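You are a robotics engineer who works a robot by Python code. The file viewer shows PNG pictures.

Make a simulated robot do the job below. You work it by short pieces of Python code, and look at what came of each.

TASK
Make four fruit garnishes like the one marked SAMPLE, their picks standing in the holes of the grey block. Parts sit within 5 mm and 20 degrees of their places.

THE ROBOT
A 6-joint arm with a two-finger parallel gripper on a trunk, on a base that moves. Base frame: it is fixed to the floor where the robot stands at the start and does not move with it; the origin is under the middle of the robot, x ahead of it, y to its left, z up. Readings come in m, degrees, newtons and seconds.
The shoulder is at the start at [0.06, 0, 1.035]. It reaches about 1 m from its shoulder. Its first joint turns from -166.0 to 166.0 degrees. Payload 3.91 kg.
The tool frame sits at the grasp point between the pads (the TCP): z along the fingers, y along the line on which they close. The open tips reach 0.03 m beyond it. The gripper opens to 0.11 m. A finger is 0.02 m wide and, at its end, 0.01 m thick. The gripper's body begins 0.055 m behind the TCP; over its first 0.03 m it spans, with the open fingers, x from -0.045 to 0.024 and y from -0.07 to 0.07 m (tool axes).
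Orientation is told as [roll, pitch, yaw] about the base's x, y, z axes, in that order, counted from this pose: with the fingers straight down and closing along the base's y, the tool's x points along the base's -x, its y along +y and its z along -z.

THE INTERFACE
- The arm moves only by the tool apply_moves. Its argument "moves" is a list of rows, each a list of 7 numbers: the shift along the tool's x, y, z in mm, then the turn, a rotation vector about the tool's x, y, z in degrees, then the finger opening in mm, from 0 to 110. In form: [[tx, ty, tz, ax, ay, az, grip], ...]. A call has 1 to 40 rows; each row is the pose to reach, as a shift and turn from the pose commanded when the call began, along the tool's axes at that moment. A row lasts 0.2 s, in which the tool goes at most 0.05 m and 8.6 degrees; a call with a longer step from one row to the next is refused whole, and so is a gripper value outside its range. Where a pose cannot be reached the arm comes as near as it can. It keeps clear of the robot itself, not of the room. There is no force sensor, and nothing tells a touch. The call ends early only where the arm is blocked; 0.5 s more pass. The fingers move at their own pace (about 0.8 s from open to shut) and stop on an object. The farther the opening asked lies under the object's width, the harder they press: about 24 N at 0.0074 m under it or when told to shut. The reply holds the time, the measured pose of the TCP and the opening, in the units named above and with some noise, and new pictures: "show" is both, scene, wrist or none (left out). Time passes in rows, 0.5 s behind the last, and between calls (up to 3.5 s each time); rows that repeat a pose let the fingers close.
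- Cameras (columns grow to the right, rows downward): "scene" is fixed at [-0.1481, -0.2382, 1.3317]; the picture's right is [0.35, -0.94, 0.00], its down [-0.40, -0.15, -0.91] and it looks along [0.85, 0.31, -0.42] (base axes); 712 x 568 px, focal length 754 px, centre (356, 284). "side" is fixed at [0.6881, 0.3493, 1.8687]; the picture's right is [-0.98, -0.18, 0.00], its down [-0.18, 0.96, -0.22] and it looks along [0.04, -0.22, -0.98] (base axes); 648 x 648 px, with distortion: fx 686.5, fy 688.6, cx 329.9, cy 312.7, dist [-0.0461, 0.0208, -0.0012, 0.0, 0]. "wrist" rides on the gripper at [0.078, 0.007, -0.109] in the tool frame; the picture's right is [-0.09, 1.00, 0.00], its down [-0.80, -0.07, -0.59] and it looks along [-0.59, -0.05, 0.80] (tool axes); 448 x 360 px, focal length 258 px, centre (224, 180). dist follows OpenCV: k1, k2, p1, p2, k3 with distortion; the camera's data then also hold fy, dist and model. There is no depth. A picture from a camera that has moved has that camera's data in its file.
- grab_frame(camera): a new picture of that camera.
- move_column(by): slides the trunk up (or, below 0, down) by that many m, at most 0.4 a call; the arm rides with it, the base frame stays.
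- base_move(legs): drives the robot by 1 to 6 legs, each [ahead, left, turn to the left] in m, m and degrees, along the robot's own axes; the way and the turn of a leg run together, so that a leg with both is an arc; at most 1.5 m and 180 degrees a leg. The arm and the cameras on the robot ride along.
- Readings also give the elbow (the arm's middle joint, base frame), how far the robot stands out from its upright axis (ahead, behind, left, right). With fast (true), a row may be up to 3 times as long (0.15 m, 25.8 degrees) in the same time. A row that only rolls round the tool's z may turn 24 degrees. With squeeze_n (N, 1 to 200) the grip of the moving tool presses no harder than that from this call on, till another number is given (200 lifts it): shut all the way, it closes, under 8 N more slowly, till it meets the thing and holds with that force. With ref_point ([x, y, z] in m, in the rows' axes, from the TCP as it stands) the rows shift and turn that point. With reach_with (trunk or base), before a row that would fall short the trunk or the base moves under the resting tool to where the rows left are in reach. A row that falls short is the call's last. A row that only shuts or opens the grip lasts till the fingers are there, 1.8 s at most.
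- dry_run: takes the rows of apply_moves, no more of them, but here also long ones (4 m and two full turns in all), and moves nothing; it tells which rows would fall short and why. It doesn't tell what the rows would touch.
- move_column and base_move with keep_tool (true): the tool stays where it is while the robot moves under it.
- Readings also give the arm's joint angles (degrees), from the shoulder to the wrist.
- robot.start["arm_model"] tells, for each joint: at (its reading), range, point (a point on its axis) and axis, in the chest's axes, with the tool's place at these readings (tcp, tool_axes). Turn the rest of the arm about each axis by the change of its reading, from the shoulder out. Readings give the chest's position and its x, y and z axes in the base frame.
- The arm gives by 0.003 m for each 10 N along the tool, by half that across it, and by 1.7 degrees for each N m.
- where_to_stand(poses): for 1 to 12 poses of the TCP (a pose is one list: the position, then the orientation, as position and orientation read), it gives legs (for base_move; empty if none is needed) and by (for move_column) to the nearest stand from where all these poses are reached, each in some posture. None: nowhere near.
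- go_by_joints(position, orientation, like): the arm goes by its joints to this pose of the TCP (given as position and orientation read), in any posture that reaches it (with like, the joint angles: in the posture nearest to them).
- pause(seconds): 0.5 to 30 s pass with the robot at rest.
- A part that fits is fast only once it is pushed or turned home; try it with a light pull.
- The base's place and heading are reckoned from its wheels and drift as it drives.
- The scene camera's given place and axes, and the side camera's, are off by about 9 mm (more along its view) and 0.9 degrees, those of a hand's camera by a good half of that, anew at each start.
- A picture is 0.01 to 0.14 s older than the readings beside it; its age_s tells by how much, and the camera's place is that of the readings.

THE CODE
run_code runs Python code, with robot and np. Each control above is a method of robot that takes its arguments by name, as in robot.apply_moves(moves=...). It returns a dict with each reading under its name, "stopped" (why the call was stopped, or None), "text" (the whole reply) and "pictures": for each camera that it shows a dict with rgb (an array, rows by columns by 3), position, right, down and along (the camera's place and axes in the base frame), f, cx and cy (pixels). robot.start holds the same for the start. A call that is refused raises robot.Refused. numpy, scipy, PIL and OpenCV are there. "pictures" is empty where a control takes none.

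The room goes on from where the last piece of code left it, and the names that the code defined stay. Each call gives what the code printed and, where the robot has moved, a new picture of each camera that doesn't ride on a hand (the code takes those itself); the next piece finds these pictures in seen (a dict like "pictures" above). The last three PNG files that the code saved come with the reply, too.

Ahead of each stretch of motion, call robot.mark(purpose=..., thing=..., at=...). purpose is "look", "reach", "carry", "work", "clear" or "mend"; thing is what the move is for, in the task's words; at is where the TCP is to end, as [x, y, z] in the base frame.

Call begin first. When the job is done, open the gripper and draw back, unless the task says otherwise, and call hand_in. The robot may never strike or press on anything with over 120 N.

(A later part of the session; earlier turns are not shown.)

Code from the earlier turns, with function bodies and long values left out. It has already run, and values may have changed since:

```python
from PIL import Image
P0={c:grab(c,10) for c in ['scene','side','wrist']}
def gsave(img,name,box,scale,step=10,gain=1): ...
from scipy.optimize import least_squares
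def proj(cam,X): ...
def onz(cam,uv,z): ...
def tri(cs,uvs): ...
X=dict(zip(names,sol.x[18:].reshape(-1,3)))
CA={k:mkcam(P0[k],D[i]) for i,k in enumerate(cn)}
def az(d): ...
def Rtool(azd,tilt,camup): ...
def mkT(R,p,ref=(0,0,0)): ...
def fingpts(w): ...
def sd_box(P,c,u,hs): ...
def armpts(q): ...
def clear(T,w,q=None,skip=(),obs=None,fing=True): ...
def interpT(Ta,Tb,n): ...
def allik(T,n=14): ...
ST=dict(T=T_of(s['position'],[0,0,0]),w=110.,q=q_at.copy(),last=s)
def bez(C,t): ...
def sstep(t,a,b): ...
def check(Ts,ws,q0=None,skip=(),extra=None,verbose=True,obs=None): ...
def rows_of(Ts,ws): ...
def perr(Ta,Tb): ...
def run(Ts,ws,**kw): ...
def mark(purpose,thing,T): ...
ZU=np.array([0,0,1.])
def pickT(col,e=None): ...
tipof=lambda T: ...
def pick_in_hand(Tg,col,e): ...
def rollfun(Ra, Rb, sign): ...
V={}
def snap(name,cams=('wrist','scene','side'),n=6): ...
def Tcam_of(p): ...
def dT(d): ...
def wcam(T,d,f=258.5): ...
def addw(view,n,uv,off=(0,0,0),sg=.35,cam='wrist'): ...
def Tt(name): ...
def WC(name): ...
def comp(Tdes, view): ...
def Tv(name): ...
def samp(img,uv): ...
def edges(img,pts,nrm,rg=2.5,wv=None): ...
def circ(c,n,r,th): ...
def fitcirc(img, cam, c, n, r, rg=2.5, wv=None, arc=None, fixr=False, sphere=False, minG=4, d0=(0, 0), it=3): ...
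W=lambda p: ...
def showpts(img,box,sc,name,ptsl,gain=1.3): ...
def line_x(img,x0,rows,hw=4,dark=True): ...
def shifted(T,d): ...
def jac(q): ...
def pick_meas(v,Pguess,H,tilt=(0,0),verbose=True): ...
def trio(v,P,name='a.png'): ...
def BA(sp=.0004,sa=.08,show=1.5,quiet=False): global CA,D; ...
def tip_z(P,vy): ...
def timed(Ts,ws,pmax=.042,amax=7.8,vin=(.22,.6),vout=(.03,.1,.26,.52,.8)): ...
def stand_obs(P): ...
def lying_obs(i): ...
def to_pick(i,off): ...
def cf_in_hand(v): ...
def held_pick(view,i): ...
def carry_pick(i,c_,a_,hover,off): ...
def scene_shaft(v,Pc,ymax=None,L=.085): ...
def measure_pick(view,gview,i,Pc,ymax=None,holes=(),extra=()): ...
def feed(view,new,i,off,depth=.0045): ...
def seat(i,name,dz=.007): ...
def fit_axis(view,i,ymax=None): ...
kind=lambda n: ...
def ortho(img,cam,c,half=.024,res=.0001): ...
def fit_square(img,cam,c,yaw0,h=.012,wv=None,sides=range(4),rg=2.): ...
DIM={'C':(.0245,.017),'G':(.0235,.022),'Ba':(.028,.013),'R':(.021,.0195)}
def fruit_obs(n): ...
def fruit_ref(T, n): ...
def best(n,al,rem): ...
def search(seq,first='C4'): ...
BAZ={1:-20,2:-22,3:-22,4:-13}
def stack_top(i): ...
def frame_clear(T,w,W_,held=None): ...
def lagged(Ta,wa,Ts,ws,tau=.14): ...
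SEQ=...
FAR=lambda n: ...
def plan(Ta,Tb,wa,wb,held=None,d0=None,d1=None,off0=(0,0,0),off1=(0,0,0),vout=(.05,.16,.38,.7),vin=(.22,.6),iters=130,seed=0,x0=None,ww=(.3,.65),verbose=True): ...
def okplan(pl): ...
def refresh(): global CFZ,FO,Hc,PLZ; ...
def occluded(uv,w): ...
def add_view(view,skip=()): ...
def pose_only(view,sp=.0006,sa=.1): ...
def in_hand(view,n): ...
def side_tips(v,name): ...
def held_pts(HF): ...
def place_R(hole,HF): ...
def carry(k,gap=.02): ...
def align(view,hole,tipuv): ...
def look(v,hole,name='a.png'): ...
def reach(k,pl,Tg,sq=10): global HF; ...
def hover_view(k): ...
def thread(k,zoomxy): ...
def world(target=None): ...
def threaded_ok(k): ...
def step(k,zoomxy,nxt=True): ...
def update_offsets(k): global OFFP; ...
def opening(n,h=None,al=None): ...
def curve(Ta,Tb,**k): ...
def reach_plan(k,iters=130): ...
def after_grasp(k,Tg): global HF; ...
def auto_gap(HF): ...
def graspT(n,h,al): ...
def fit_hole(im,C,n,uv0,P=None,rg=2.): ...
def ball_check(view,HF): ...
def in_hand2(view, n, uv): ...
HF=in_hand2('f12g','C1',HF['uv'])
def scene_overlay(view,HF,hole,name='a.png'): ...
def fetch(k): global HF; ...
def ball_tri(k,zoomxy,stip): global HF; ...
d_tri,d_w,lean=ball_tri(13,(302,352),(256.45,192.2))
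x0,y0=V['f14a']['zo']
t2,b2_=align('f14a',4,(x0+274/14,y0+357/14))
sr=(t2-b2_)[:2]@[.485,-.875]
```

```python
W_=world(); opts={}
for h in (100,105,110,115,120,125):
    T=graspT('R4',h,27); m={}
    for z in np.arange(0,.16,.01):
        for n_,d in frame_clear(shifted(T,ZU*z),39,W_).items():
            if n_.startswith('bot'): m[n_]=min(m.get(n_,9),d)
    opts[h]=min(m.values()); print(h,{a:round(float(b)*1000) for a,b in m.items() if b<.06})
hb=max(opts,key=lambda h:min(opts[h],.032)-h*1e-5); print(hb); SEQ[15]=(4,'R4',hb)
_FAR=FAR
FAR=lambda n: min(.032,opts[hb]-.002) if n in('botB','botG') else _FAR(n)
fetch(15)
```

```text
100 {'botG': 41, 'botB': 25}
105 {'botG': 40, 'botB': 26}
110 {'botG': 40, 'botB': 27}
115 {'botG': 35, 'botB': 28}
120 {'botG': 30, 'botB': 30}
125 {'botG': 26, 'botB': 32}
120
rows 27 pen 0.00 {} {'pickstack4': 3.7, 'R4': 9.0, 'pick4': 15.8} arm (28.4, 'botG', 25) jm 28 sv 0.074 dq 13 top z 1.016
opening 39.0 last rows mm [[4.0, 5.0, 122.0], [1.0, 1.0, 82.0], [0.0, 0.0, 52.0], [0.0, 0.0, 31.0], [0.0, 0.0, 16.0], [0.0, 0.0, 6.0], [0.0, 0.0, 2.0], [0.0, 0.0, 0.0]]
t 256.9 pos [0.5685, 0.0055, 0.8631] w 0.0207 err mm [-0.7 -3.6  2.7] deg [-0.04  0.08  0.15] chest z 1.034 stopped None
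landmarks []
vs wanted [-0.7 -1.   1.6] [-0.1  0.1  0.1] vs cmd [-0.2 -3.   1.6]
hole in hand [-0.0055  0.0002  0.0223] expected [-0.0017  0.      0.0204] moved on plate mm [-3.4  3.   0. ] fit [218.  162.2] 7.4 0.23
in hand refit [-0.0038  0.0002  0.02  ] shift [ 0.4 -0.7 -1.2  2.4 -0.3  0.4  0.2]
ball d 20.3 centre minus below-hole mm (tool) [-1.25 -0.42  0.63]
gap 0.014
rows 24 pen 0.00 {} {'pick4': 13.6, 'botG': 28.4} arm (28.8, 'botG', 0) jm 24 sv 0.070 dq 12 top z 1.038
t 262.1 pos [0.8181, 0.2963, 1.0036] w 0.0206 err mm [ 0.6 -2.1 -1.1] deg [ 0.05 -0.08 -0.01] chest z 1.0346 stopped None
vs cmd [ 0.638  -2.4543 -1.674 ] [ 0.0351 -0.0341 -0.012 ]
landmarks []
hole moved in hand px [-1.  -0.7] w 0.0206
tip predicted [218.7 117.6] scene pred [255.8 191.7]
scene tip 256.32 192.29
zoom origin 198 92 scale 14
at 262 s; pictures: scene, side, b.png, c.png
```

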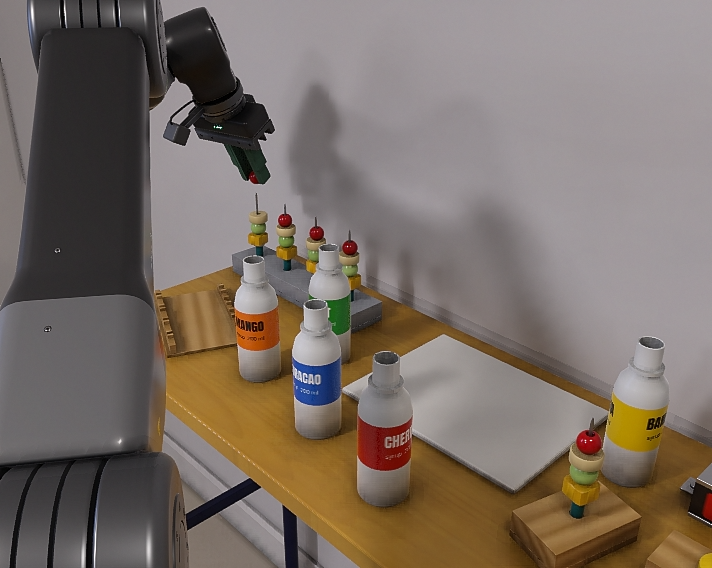

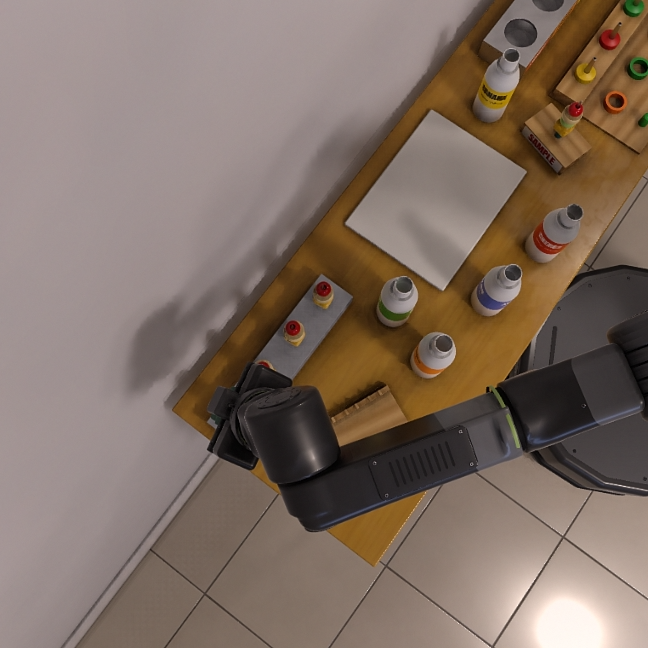

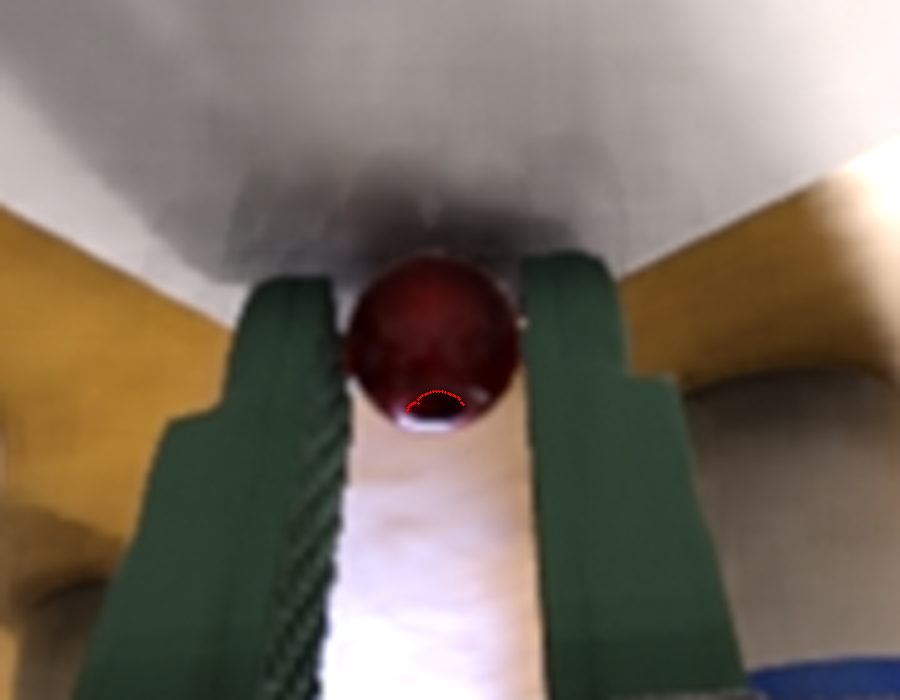

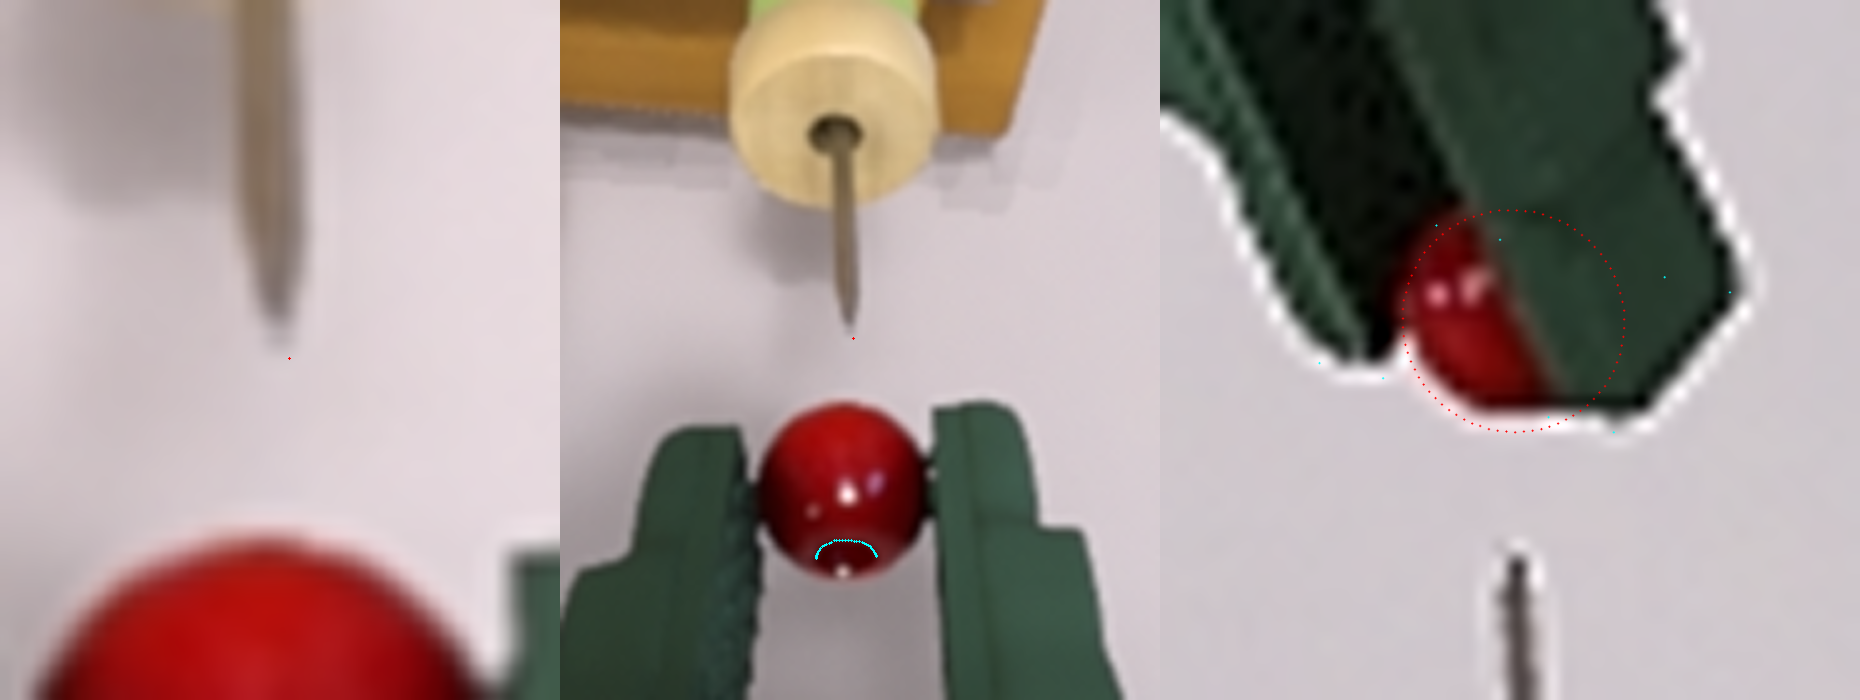

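```python
k=15; vn='f15a'; v=V[vn]; T=Tt(vn); C=WC(vn); w,hh=DIM['R']; c=T[:3,:3]@(HF['top']-HF['up']*hh/2)+T[:3,3]
fw=fitcirc(v['wrist']['rgb'],C,c,ZU,w/2,sphere=True,wv=(0,.5,.5),rg=3,arc=[(215,325),(35,65),(115,145)])
fs=fitcirc(v['scene']['rgb'],CA['scene'],c,ZU,fw['r'],sphere=True,rg=1.2,arc=[(115,170)],fixr=True,wv=(0,.5,.5),d0=(-.5,-.9))
fs2=fitcirc(v['scene']['rgb'],CA['scene'],c,ZU,fw['r'],sphere=True,rg=1.2,arc=[(190,240)],fixr=True,wv=(-1,0,0),d0=(-.5,-.9))
print(fw['r']*2000,fw['d'],fs['d'],None if fs2 is None else fs2['d'])
pts=np.vstack([fs['pts']]+([fs2['pts']] if fs2 else [])); rp=np.linalg.norm(proj(CA['scene'],c+ZU*fw['r'])-proj(CA['scene'],c))/np.cos(np.radians(16.5))
so=least_squares(lambda u:np.linalg.norm(pts-u,axis=1)-rp,proj(CA['scene'],c)); us=so.x; print('scene centre offset px',us-proj(CA['scene'],c),'r px',rp,'rms',np.sqrt(np.mean(so.fun**2)))
x0,y0=v['zo']; uv=(x0+279/14,y0+338/14)
cb=tri([C,CA['scene']],[fw['uv'],us]); tp=tri([C,CA['scene']],[uv,v['stip']])
fh=fit_hole(v['wrist']['rgb'],C,'R4',HF['uv'],cb+ZU*hh*.495,rg=2); top=onz(C,fh['uv'],cb[2]+hh*.495)
print('tip z',tp[2],'hole top - centre',((top-cb)*1000).round(1),'tip - centre',((tp-cb)*1000).round(1)); t2,b2_=align(vn,4,uv)
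d_tri=tp-cb+ZU*hh/2; d_w=t2-b2_
u=us.astype(int); showpts(v['scene']['rgb'],(u[0]-16,u[1]-14,u[0]+16,u[1]+22),20,'a.png',[pts,us+rp*np.c_[np.cos(np.arange(40)*.157),np.sin(np.arange(40)*.157)]],1.4); None
```

```text
20.537700363754983 [-0.3683  0.702 ] [ 0.2208 -0.7409] [-0.032 -1.274]
scene centre offset px [-0.1045 -1.2052] r px 6.810261404809472 rms 0.16252925032298146
tip z 0.954375139657636 hole top - centre [-2.3  0.6  9.7] tip - centre [  0.7   1.4 -24.5]
tip - hole axis mm [-1.1  1. ] tip - fruit mm [ -1.8   1.9 -12. ]
at 262 s; pictures: a.png
```

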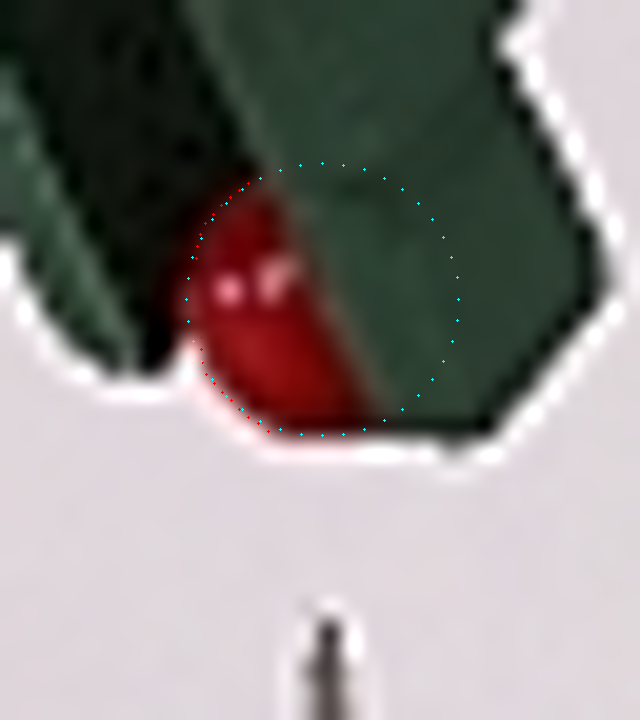

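```python
want=np.array([.0005,.00145,-.0142])
HF['bot']=HF['bot']+Tt('f15a')[:3,:3].T@(d_w-want)
Image.fromarray(thread(15,(279,338))).save('a.png')
```

```text
tip - hole axis mm [-1.1  1. ] tip - fruit mm [  0.5   1.5 -14.2]
t 264.4 pos [0.8181, 0.2961, 0.961] w 0.0297 err mm [-0.1 -3.2  0.1] deg [-0.04 -0.06 -0.05] chest z 1.0346 stopped None
at 264 s; pictures: scene, side, a.png
```

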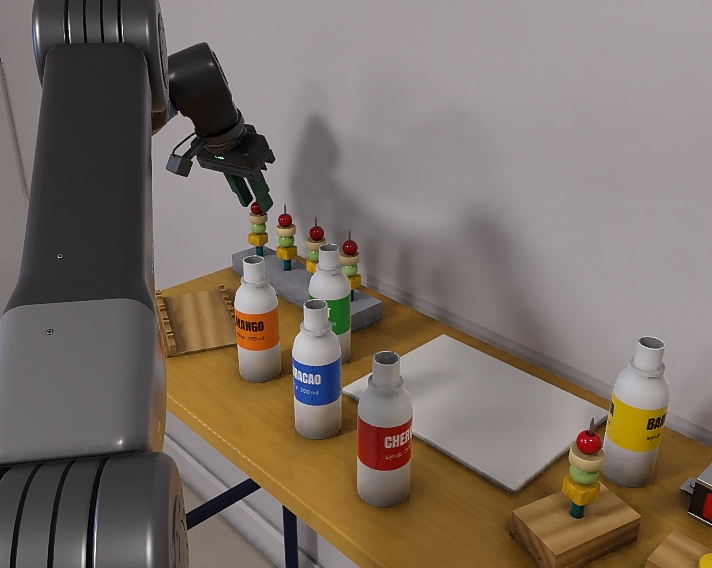

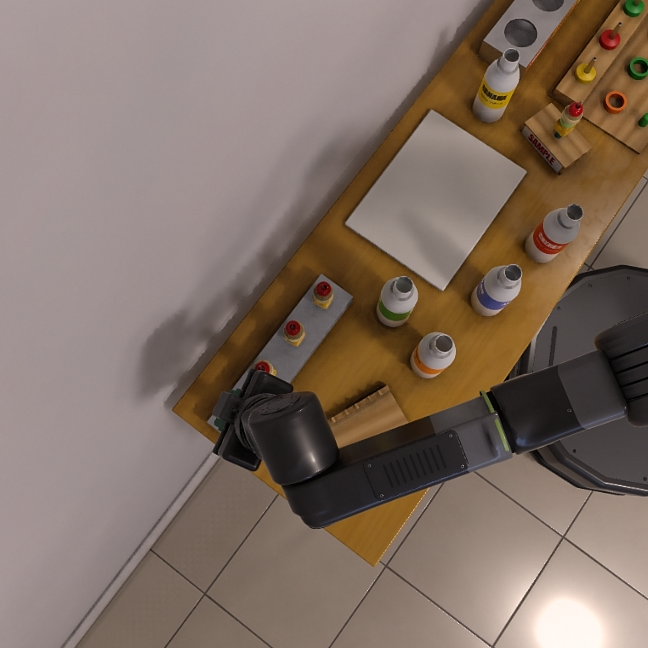

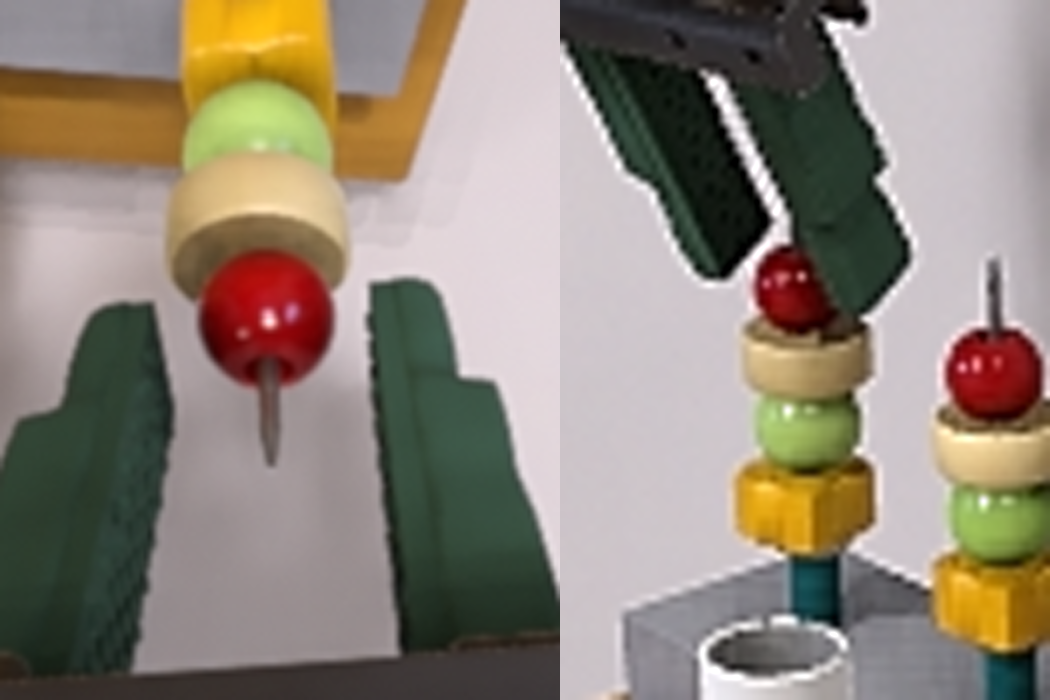

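```python
Ta=ST['T'].copy(); Tb=mkT(Rtool(-20,20,False),[.66,.29,1.085],(0,0,.025)); p0=tipof(Ta)
Ts,ws=timed(*curve(Ta,Tb,via=[p0+(ZU*.8-az(BAZ[4])*.6)*.09],wb=90,ww=(.3,.95)),vout=(.2,.55))
W_=world(); mins={}
for T,w in lagged(Ta,ST['w'],Ts,ws)+list(zip(Ts,ws)):
    for m,d in frame_clear(shifted(T,[0,-.002,0]),w,W_).items(): mins[m]=min(mins.get(m,9),d)
print({m:round(float(d)*1000,1) for m,d in mins.items() if d<.05}); ck=check(Ts,ws,skip=['stand4']); assert mins['pickstack4']>.002 and mins['pick4']>.009 and ck['jm']>10
mark('clear','fruit garnish',Tb)
r=run(Ts,ws)
v=snap('end',n=8)
gsave(v['wrist']['rgb'],'a.png',(0,0,448,240),3,step=40,gain=1.1)
def zline(P,zs): return proj(CA['scene'],np.array([[P[0],P[1],z] for z in zs]))
lv=np.array([0,.022,.039,.0605,.0735,.093,.107])
A_=showpts(v['scene']['rgb'],(235,180,385,310),7,None,[zline(X[f'H{i}'],X[f'H{i}'][2]+lv) for i in range(1,5)],1.3)
B_=showpts(v['scene']['rgb'],(550,400,625,530),7,None,[zline(X['Sch'],X['SB1'][2]+lv)],1.3)
Image.fromarray(np.hstack([A_,B_])).save('b.png')
d=np.abs(v['side']['rgb']-P0['side']['rgb']*np.median(v['side']['rgb'])/np.median(P0['side']['rgb'])).mean(2)
Image.fromarray(np.hstack([np.clip(v['side']['rgb']*1.2,0,255),np.repeat(np.clip(d*5,0,255)[...,None],3,2)]).astype(np.uint8)).save('c.png')
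```

```text
{'pick3': 37.2, 'pickstack3': 31.2, 'pick4': 11.6, 'pickstack4': 3.9}
rows 8 clear (40.1, 'stand3', 0) held (999, '') jmargin 29 sv 0.075 dq 4.9 qend [-37.  43.  55. -18.  71.  61.]
t 266.8 pos [0.652, 0.2915, 1.109] w 0.0899 err mm [ 0.  -1.4  0.5] deg [ 0.1   0.28 -0.1 ] chest z 1.0348 stopped None
at 267 s; pictures: scene, side, a.png, b.png, c.png
```

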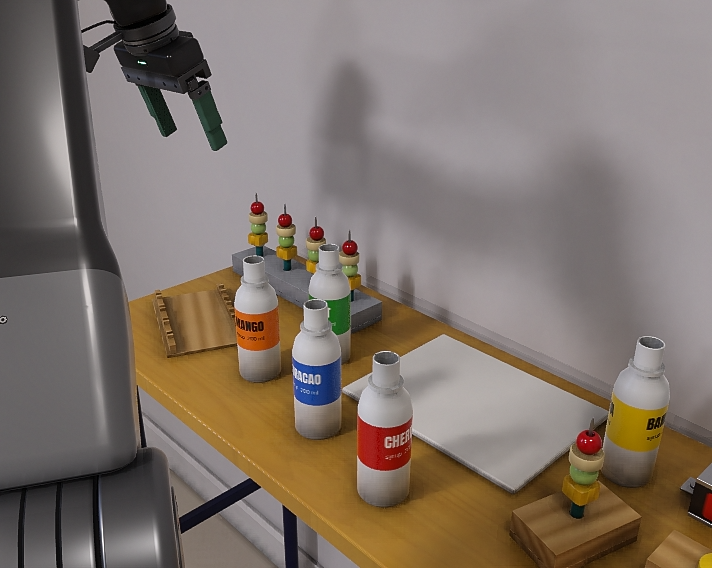

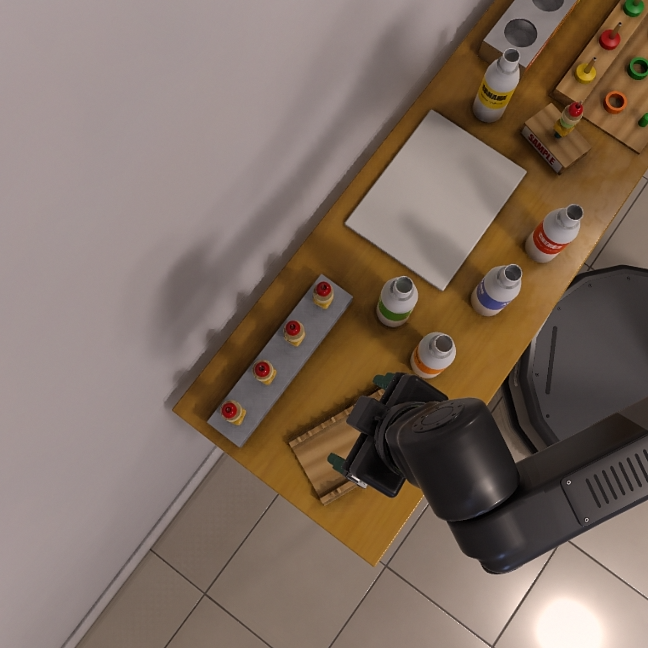

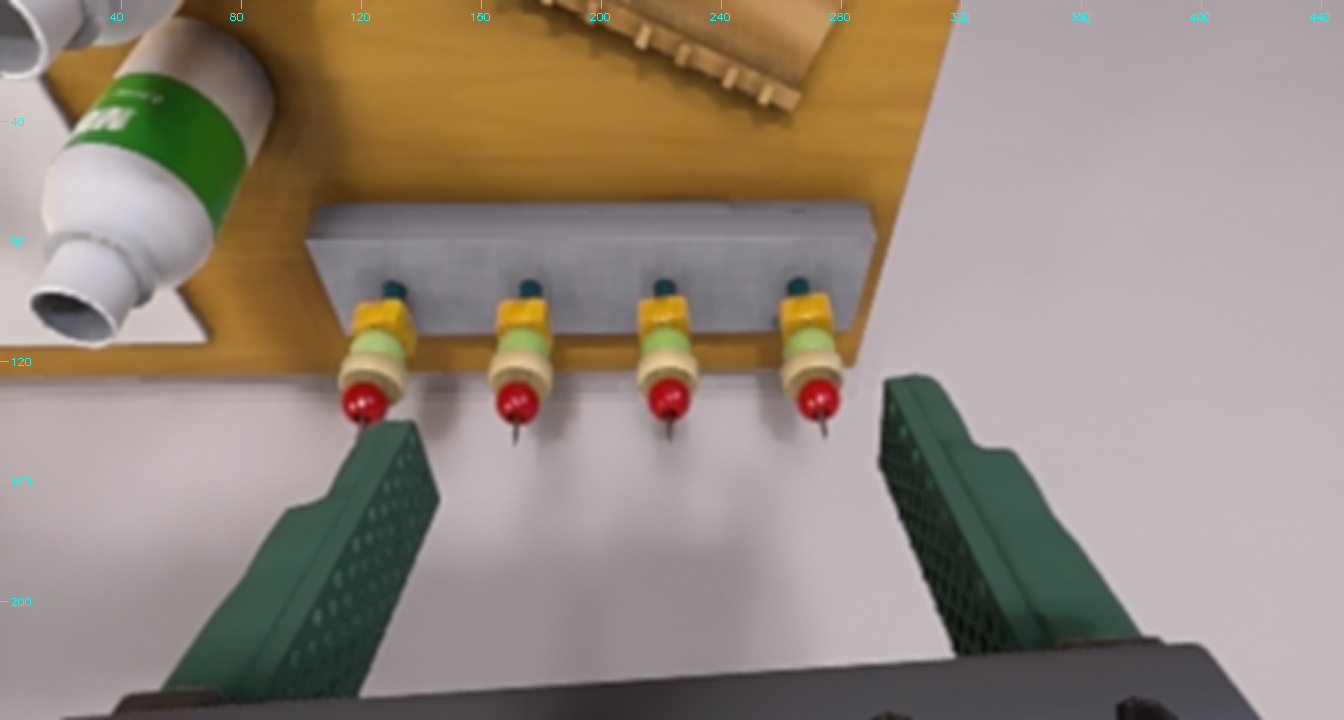

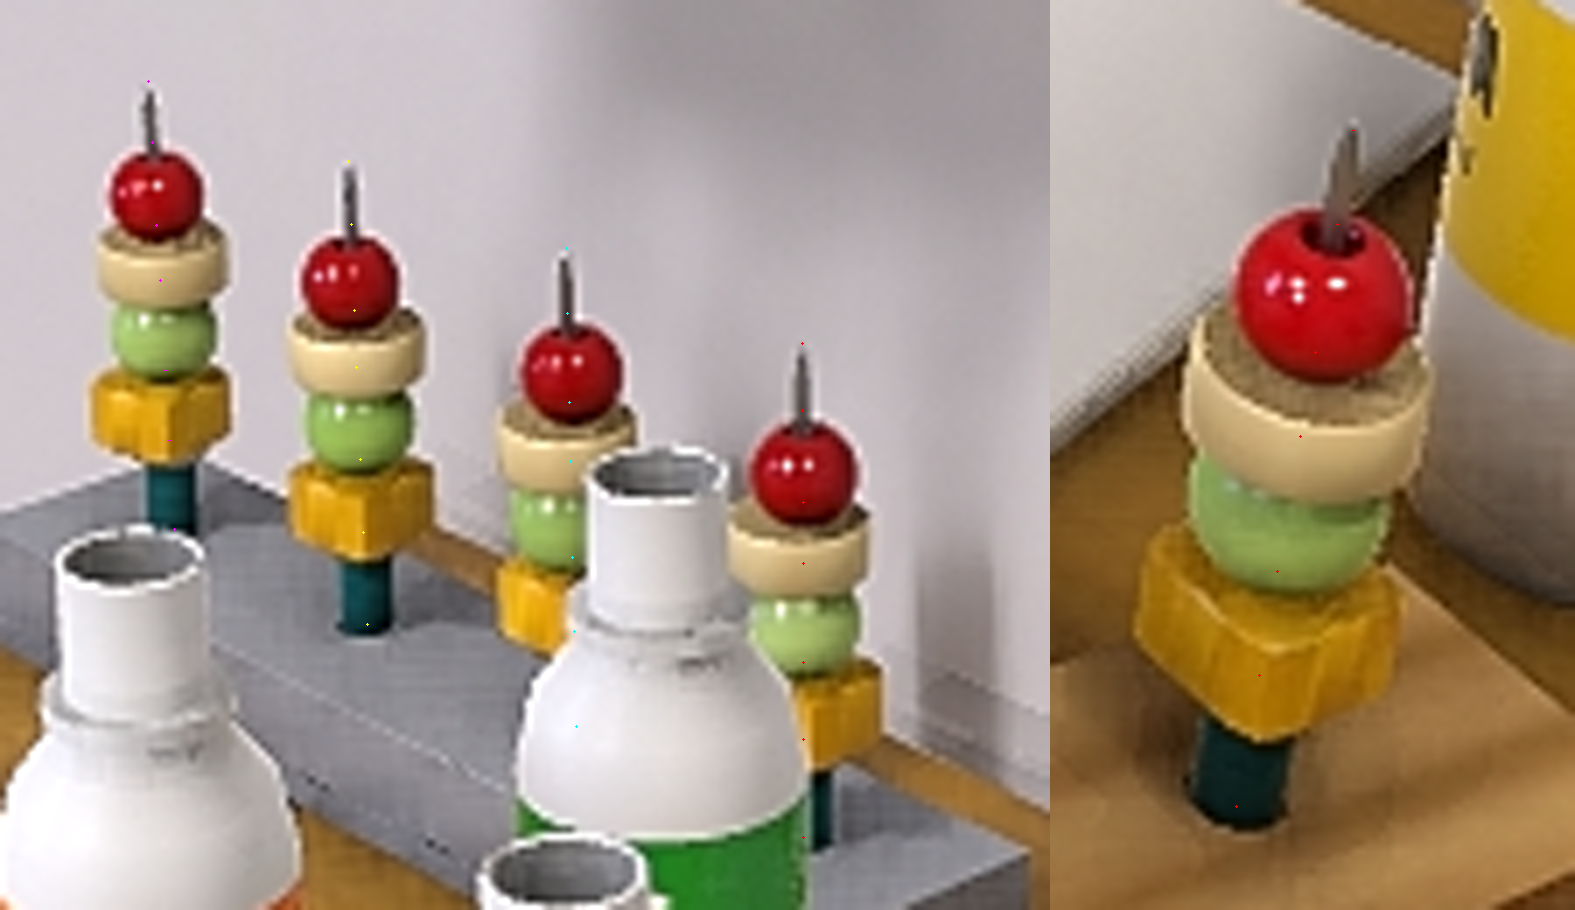

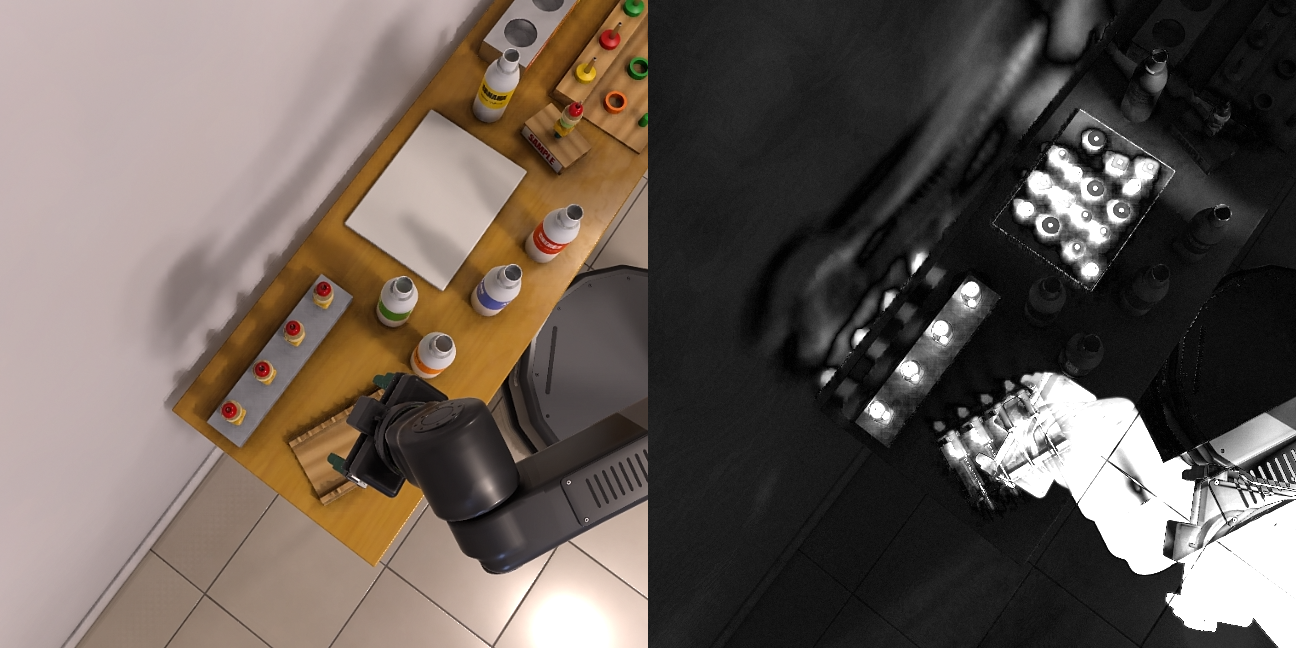

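Request:
hand_in()

```text
Handed in.
```

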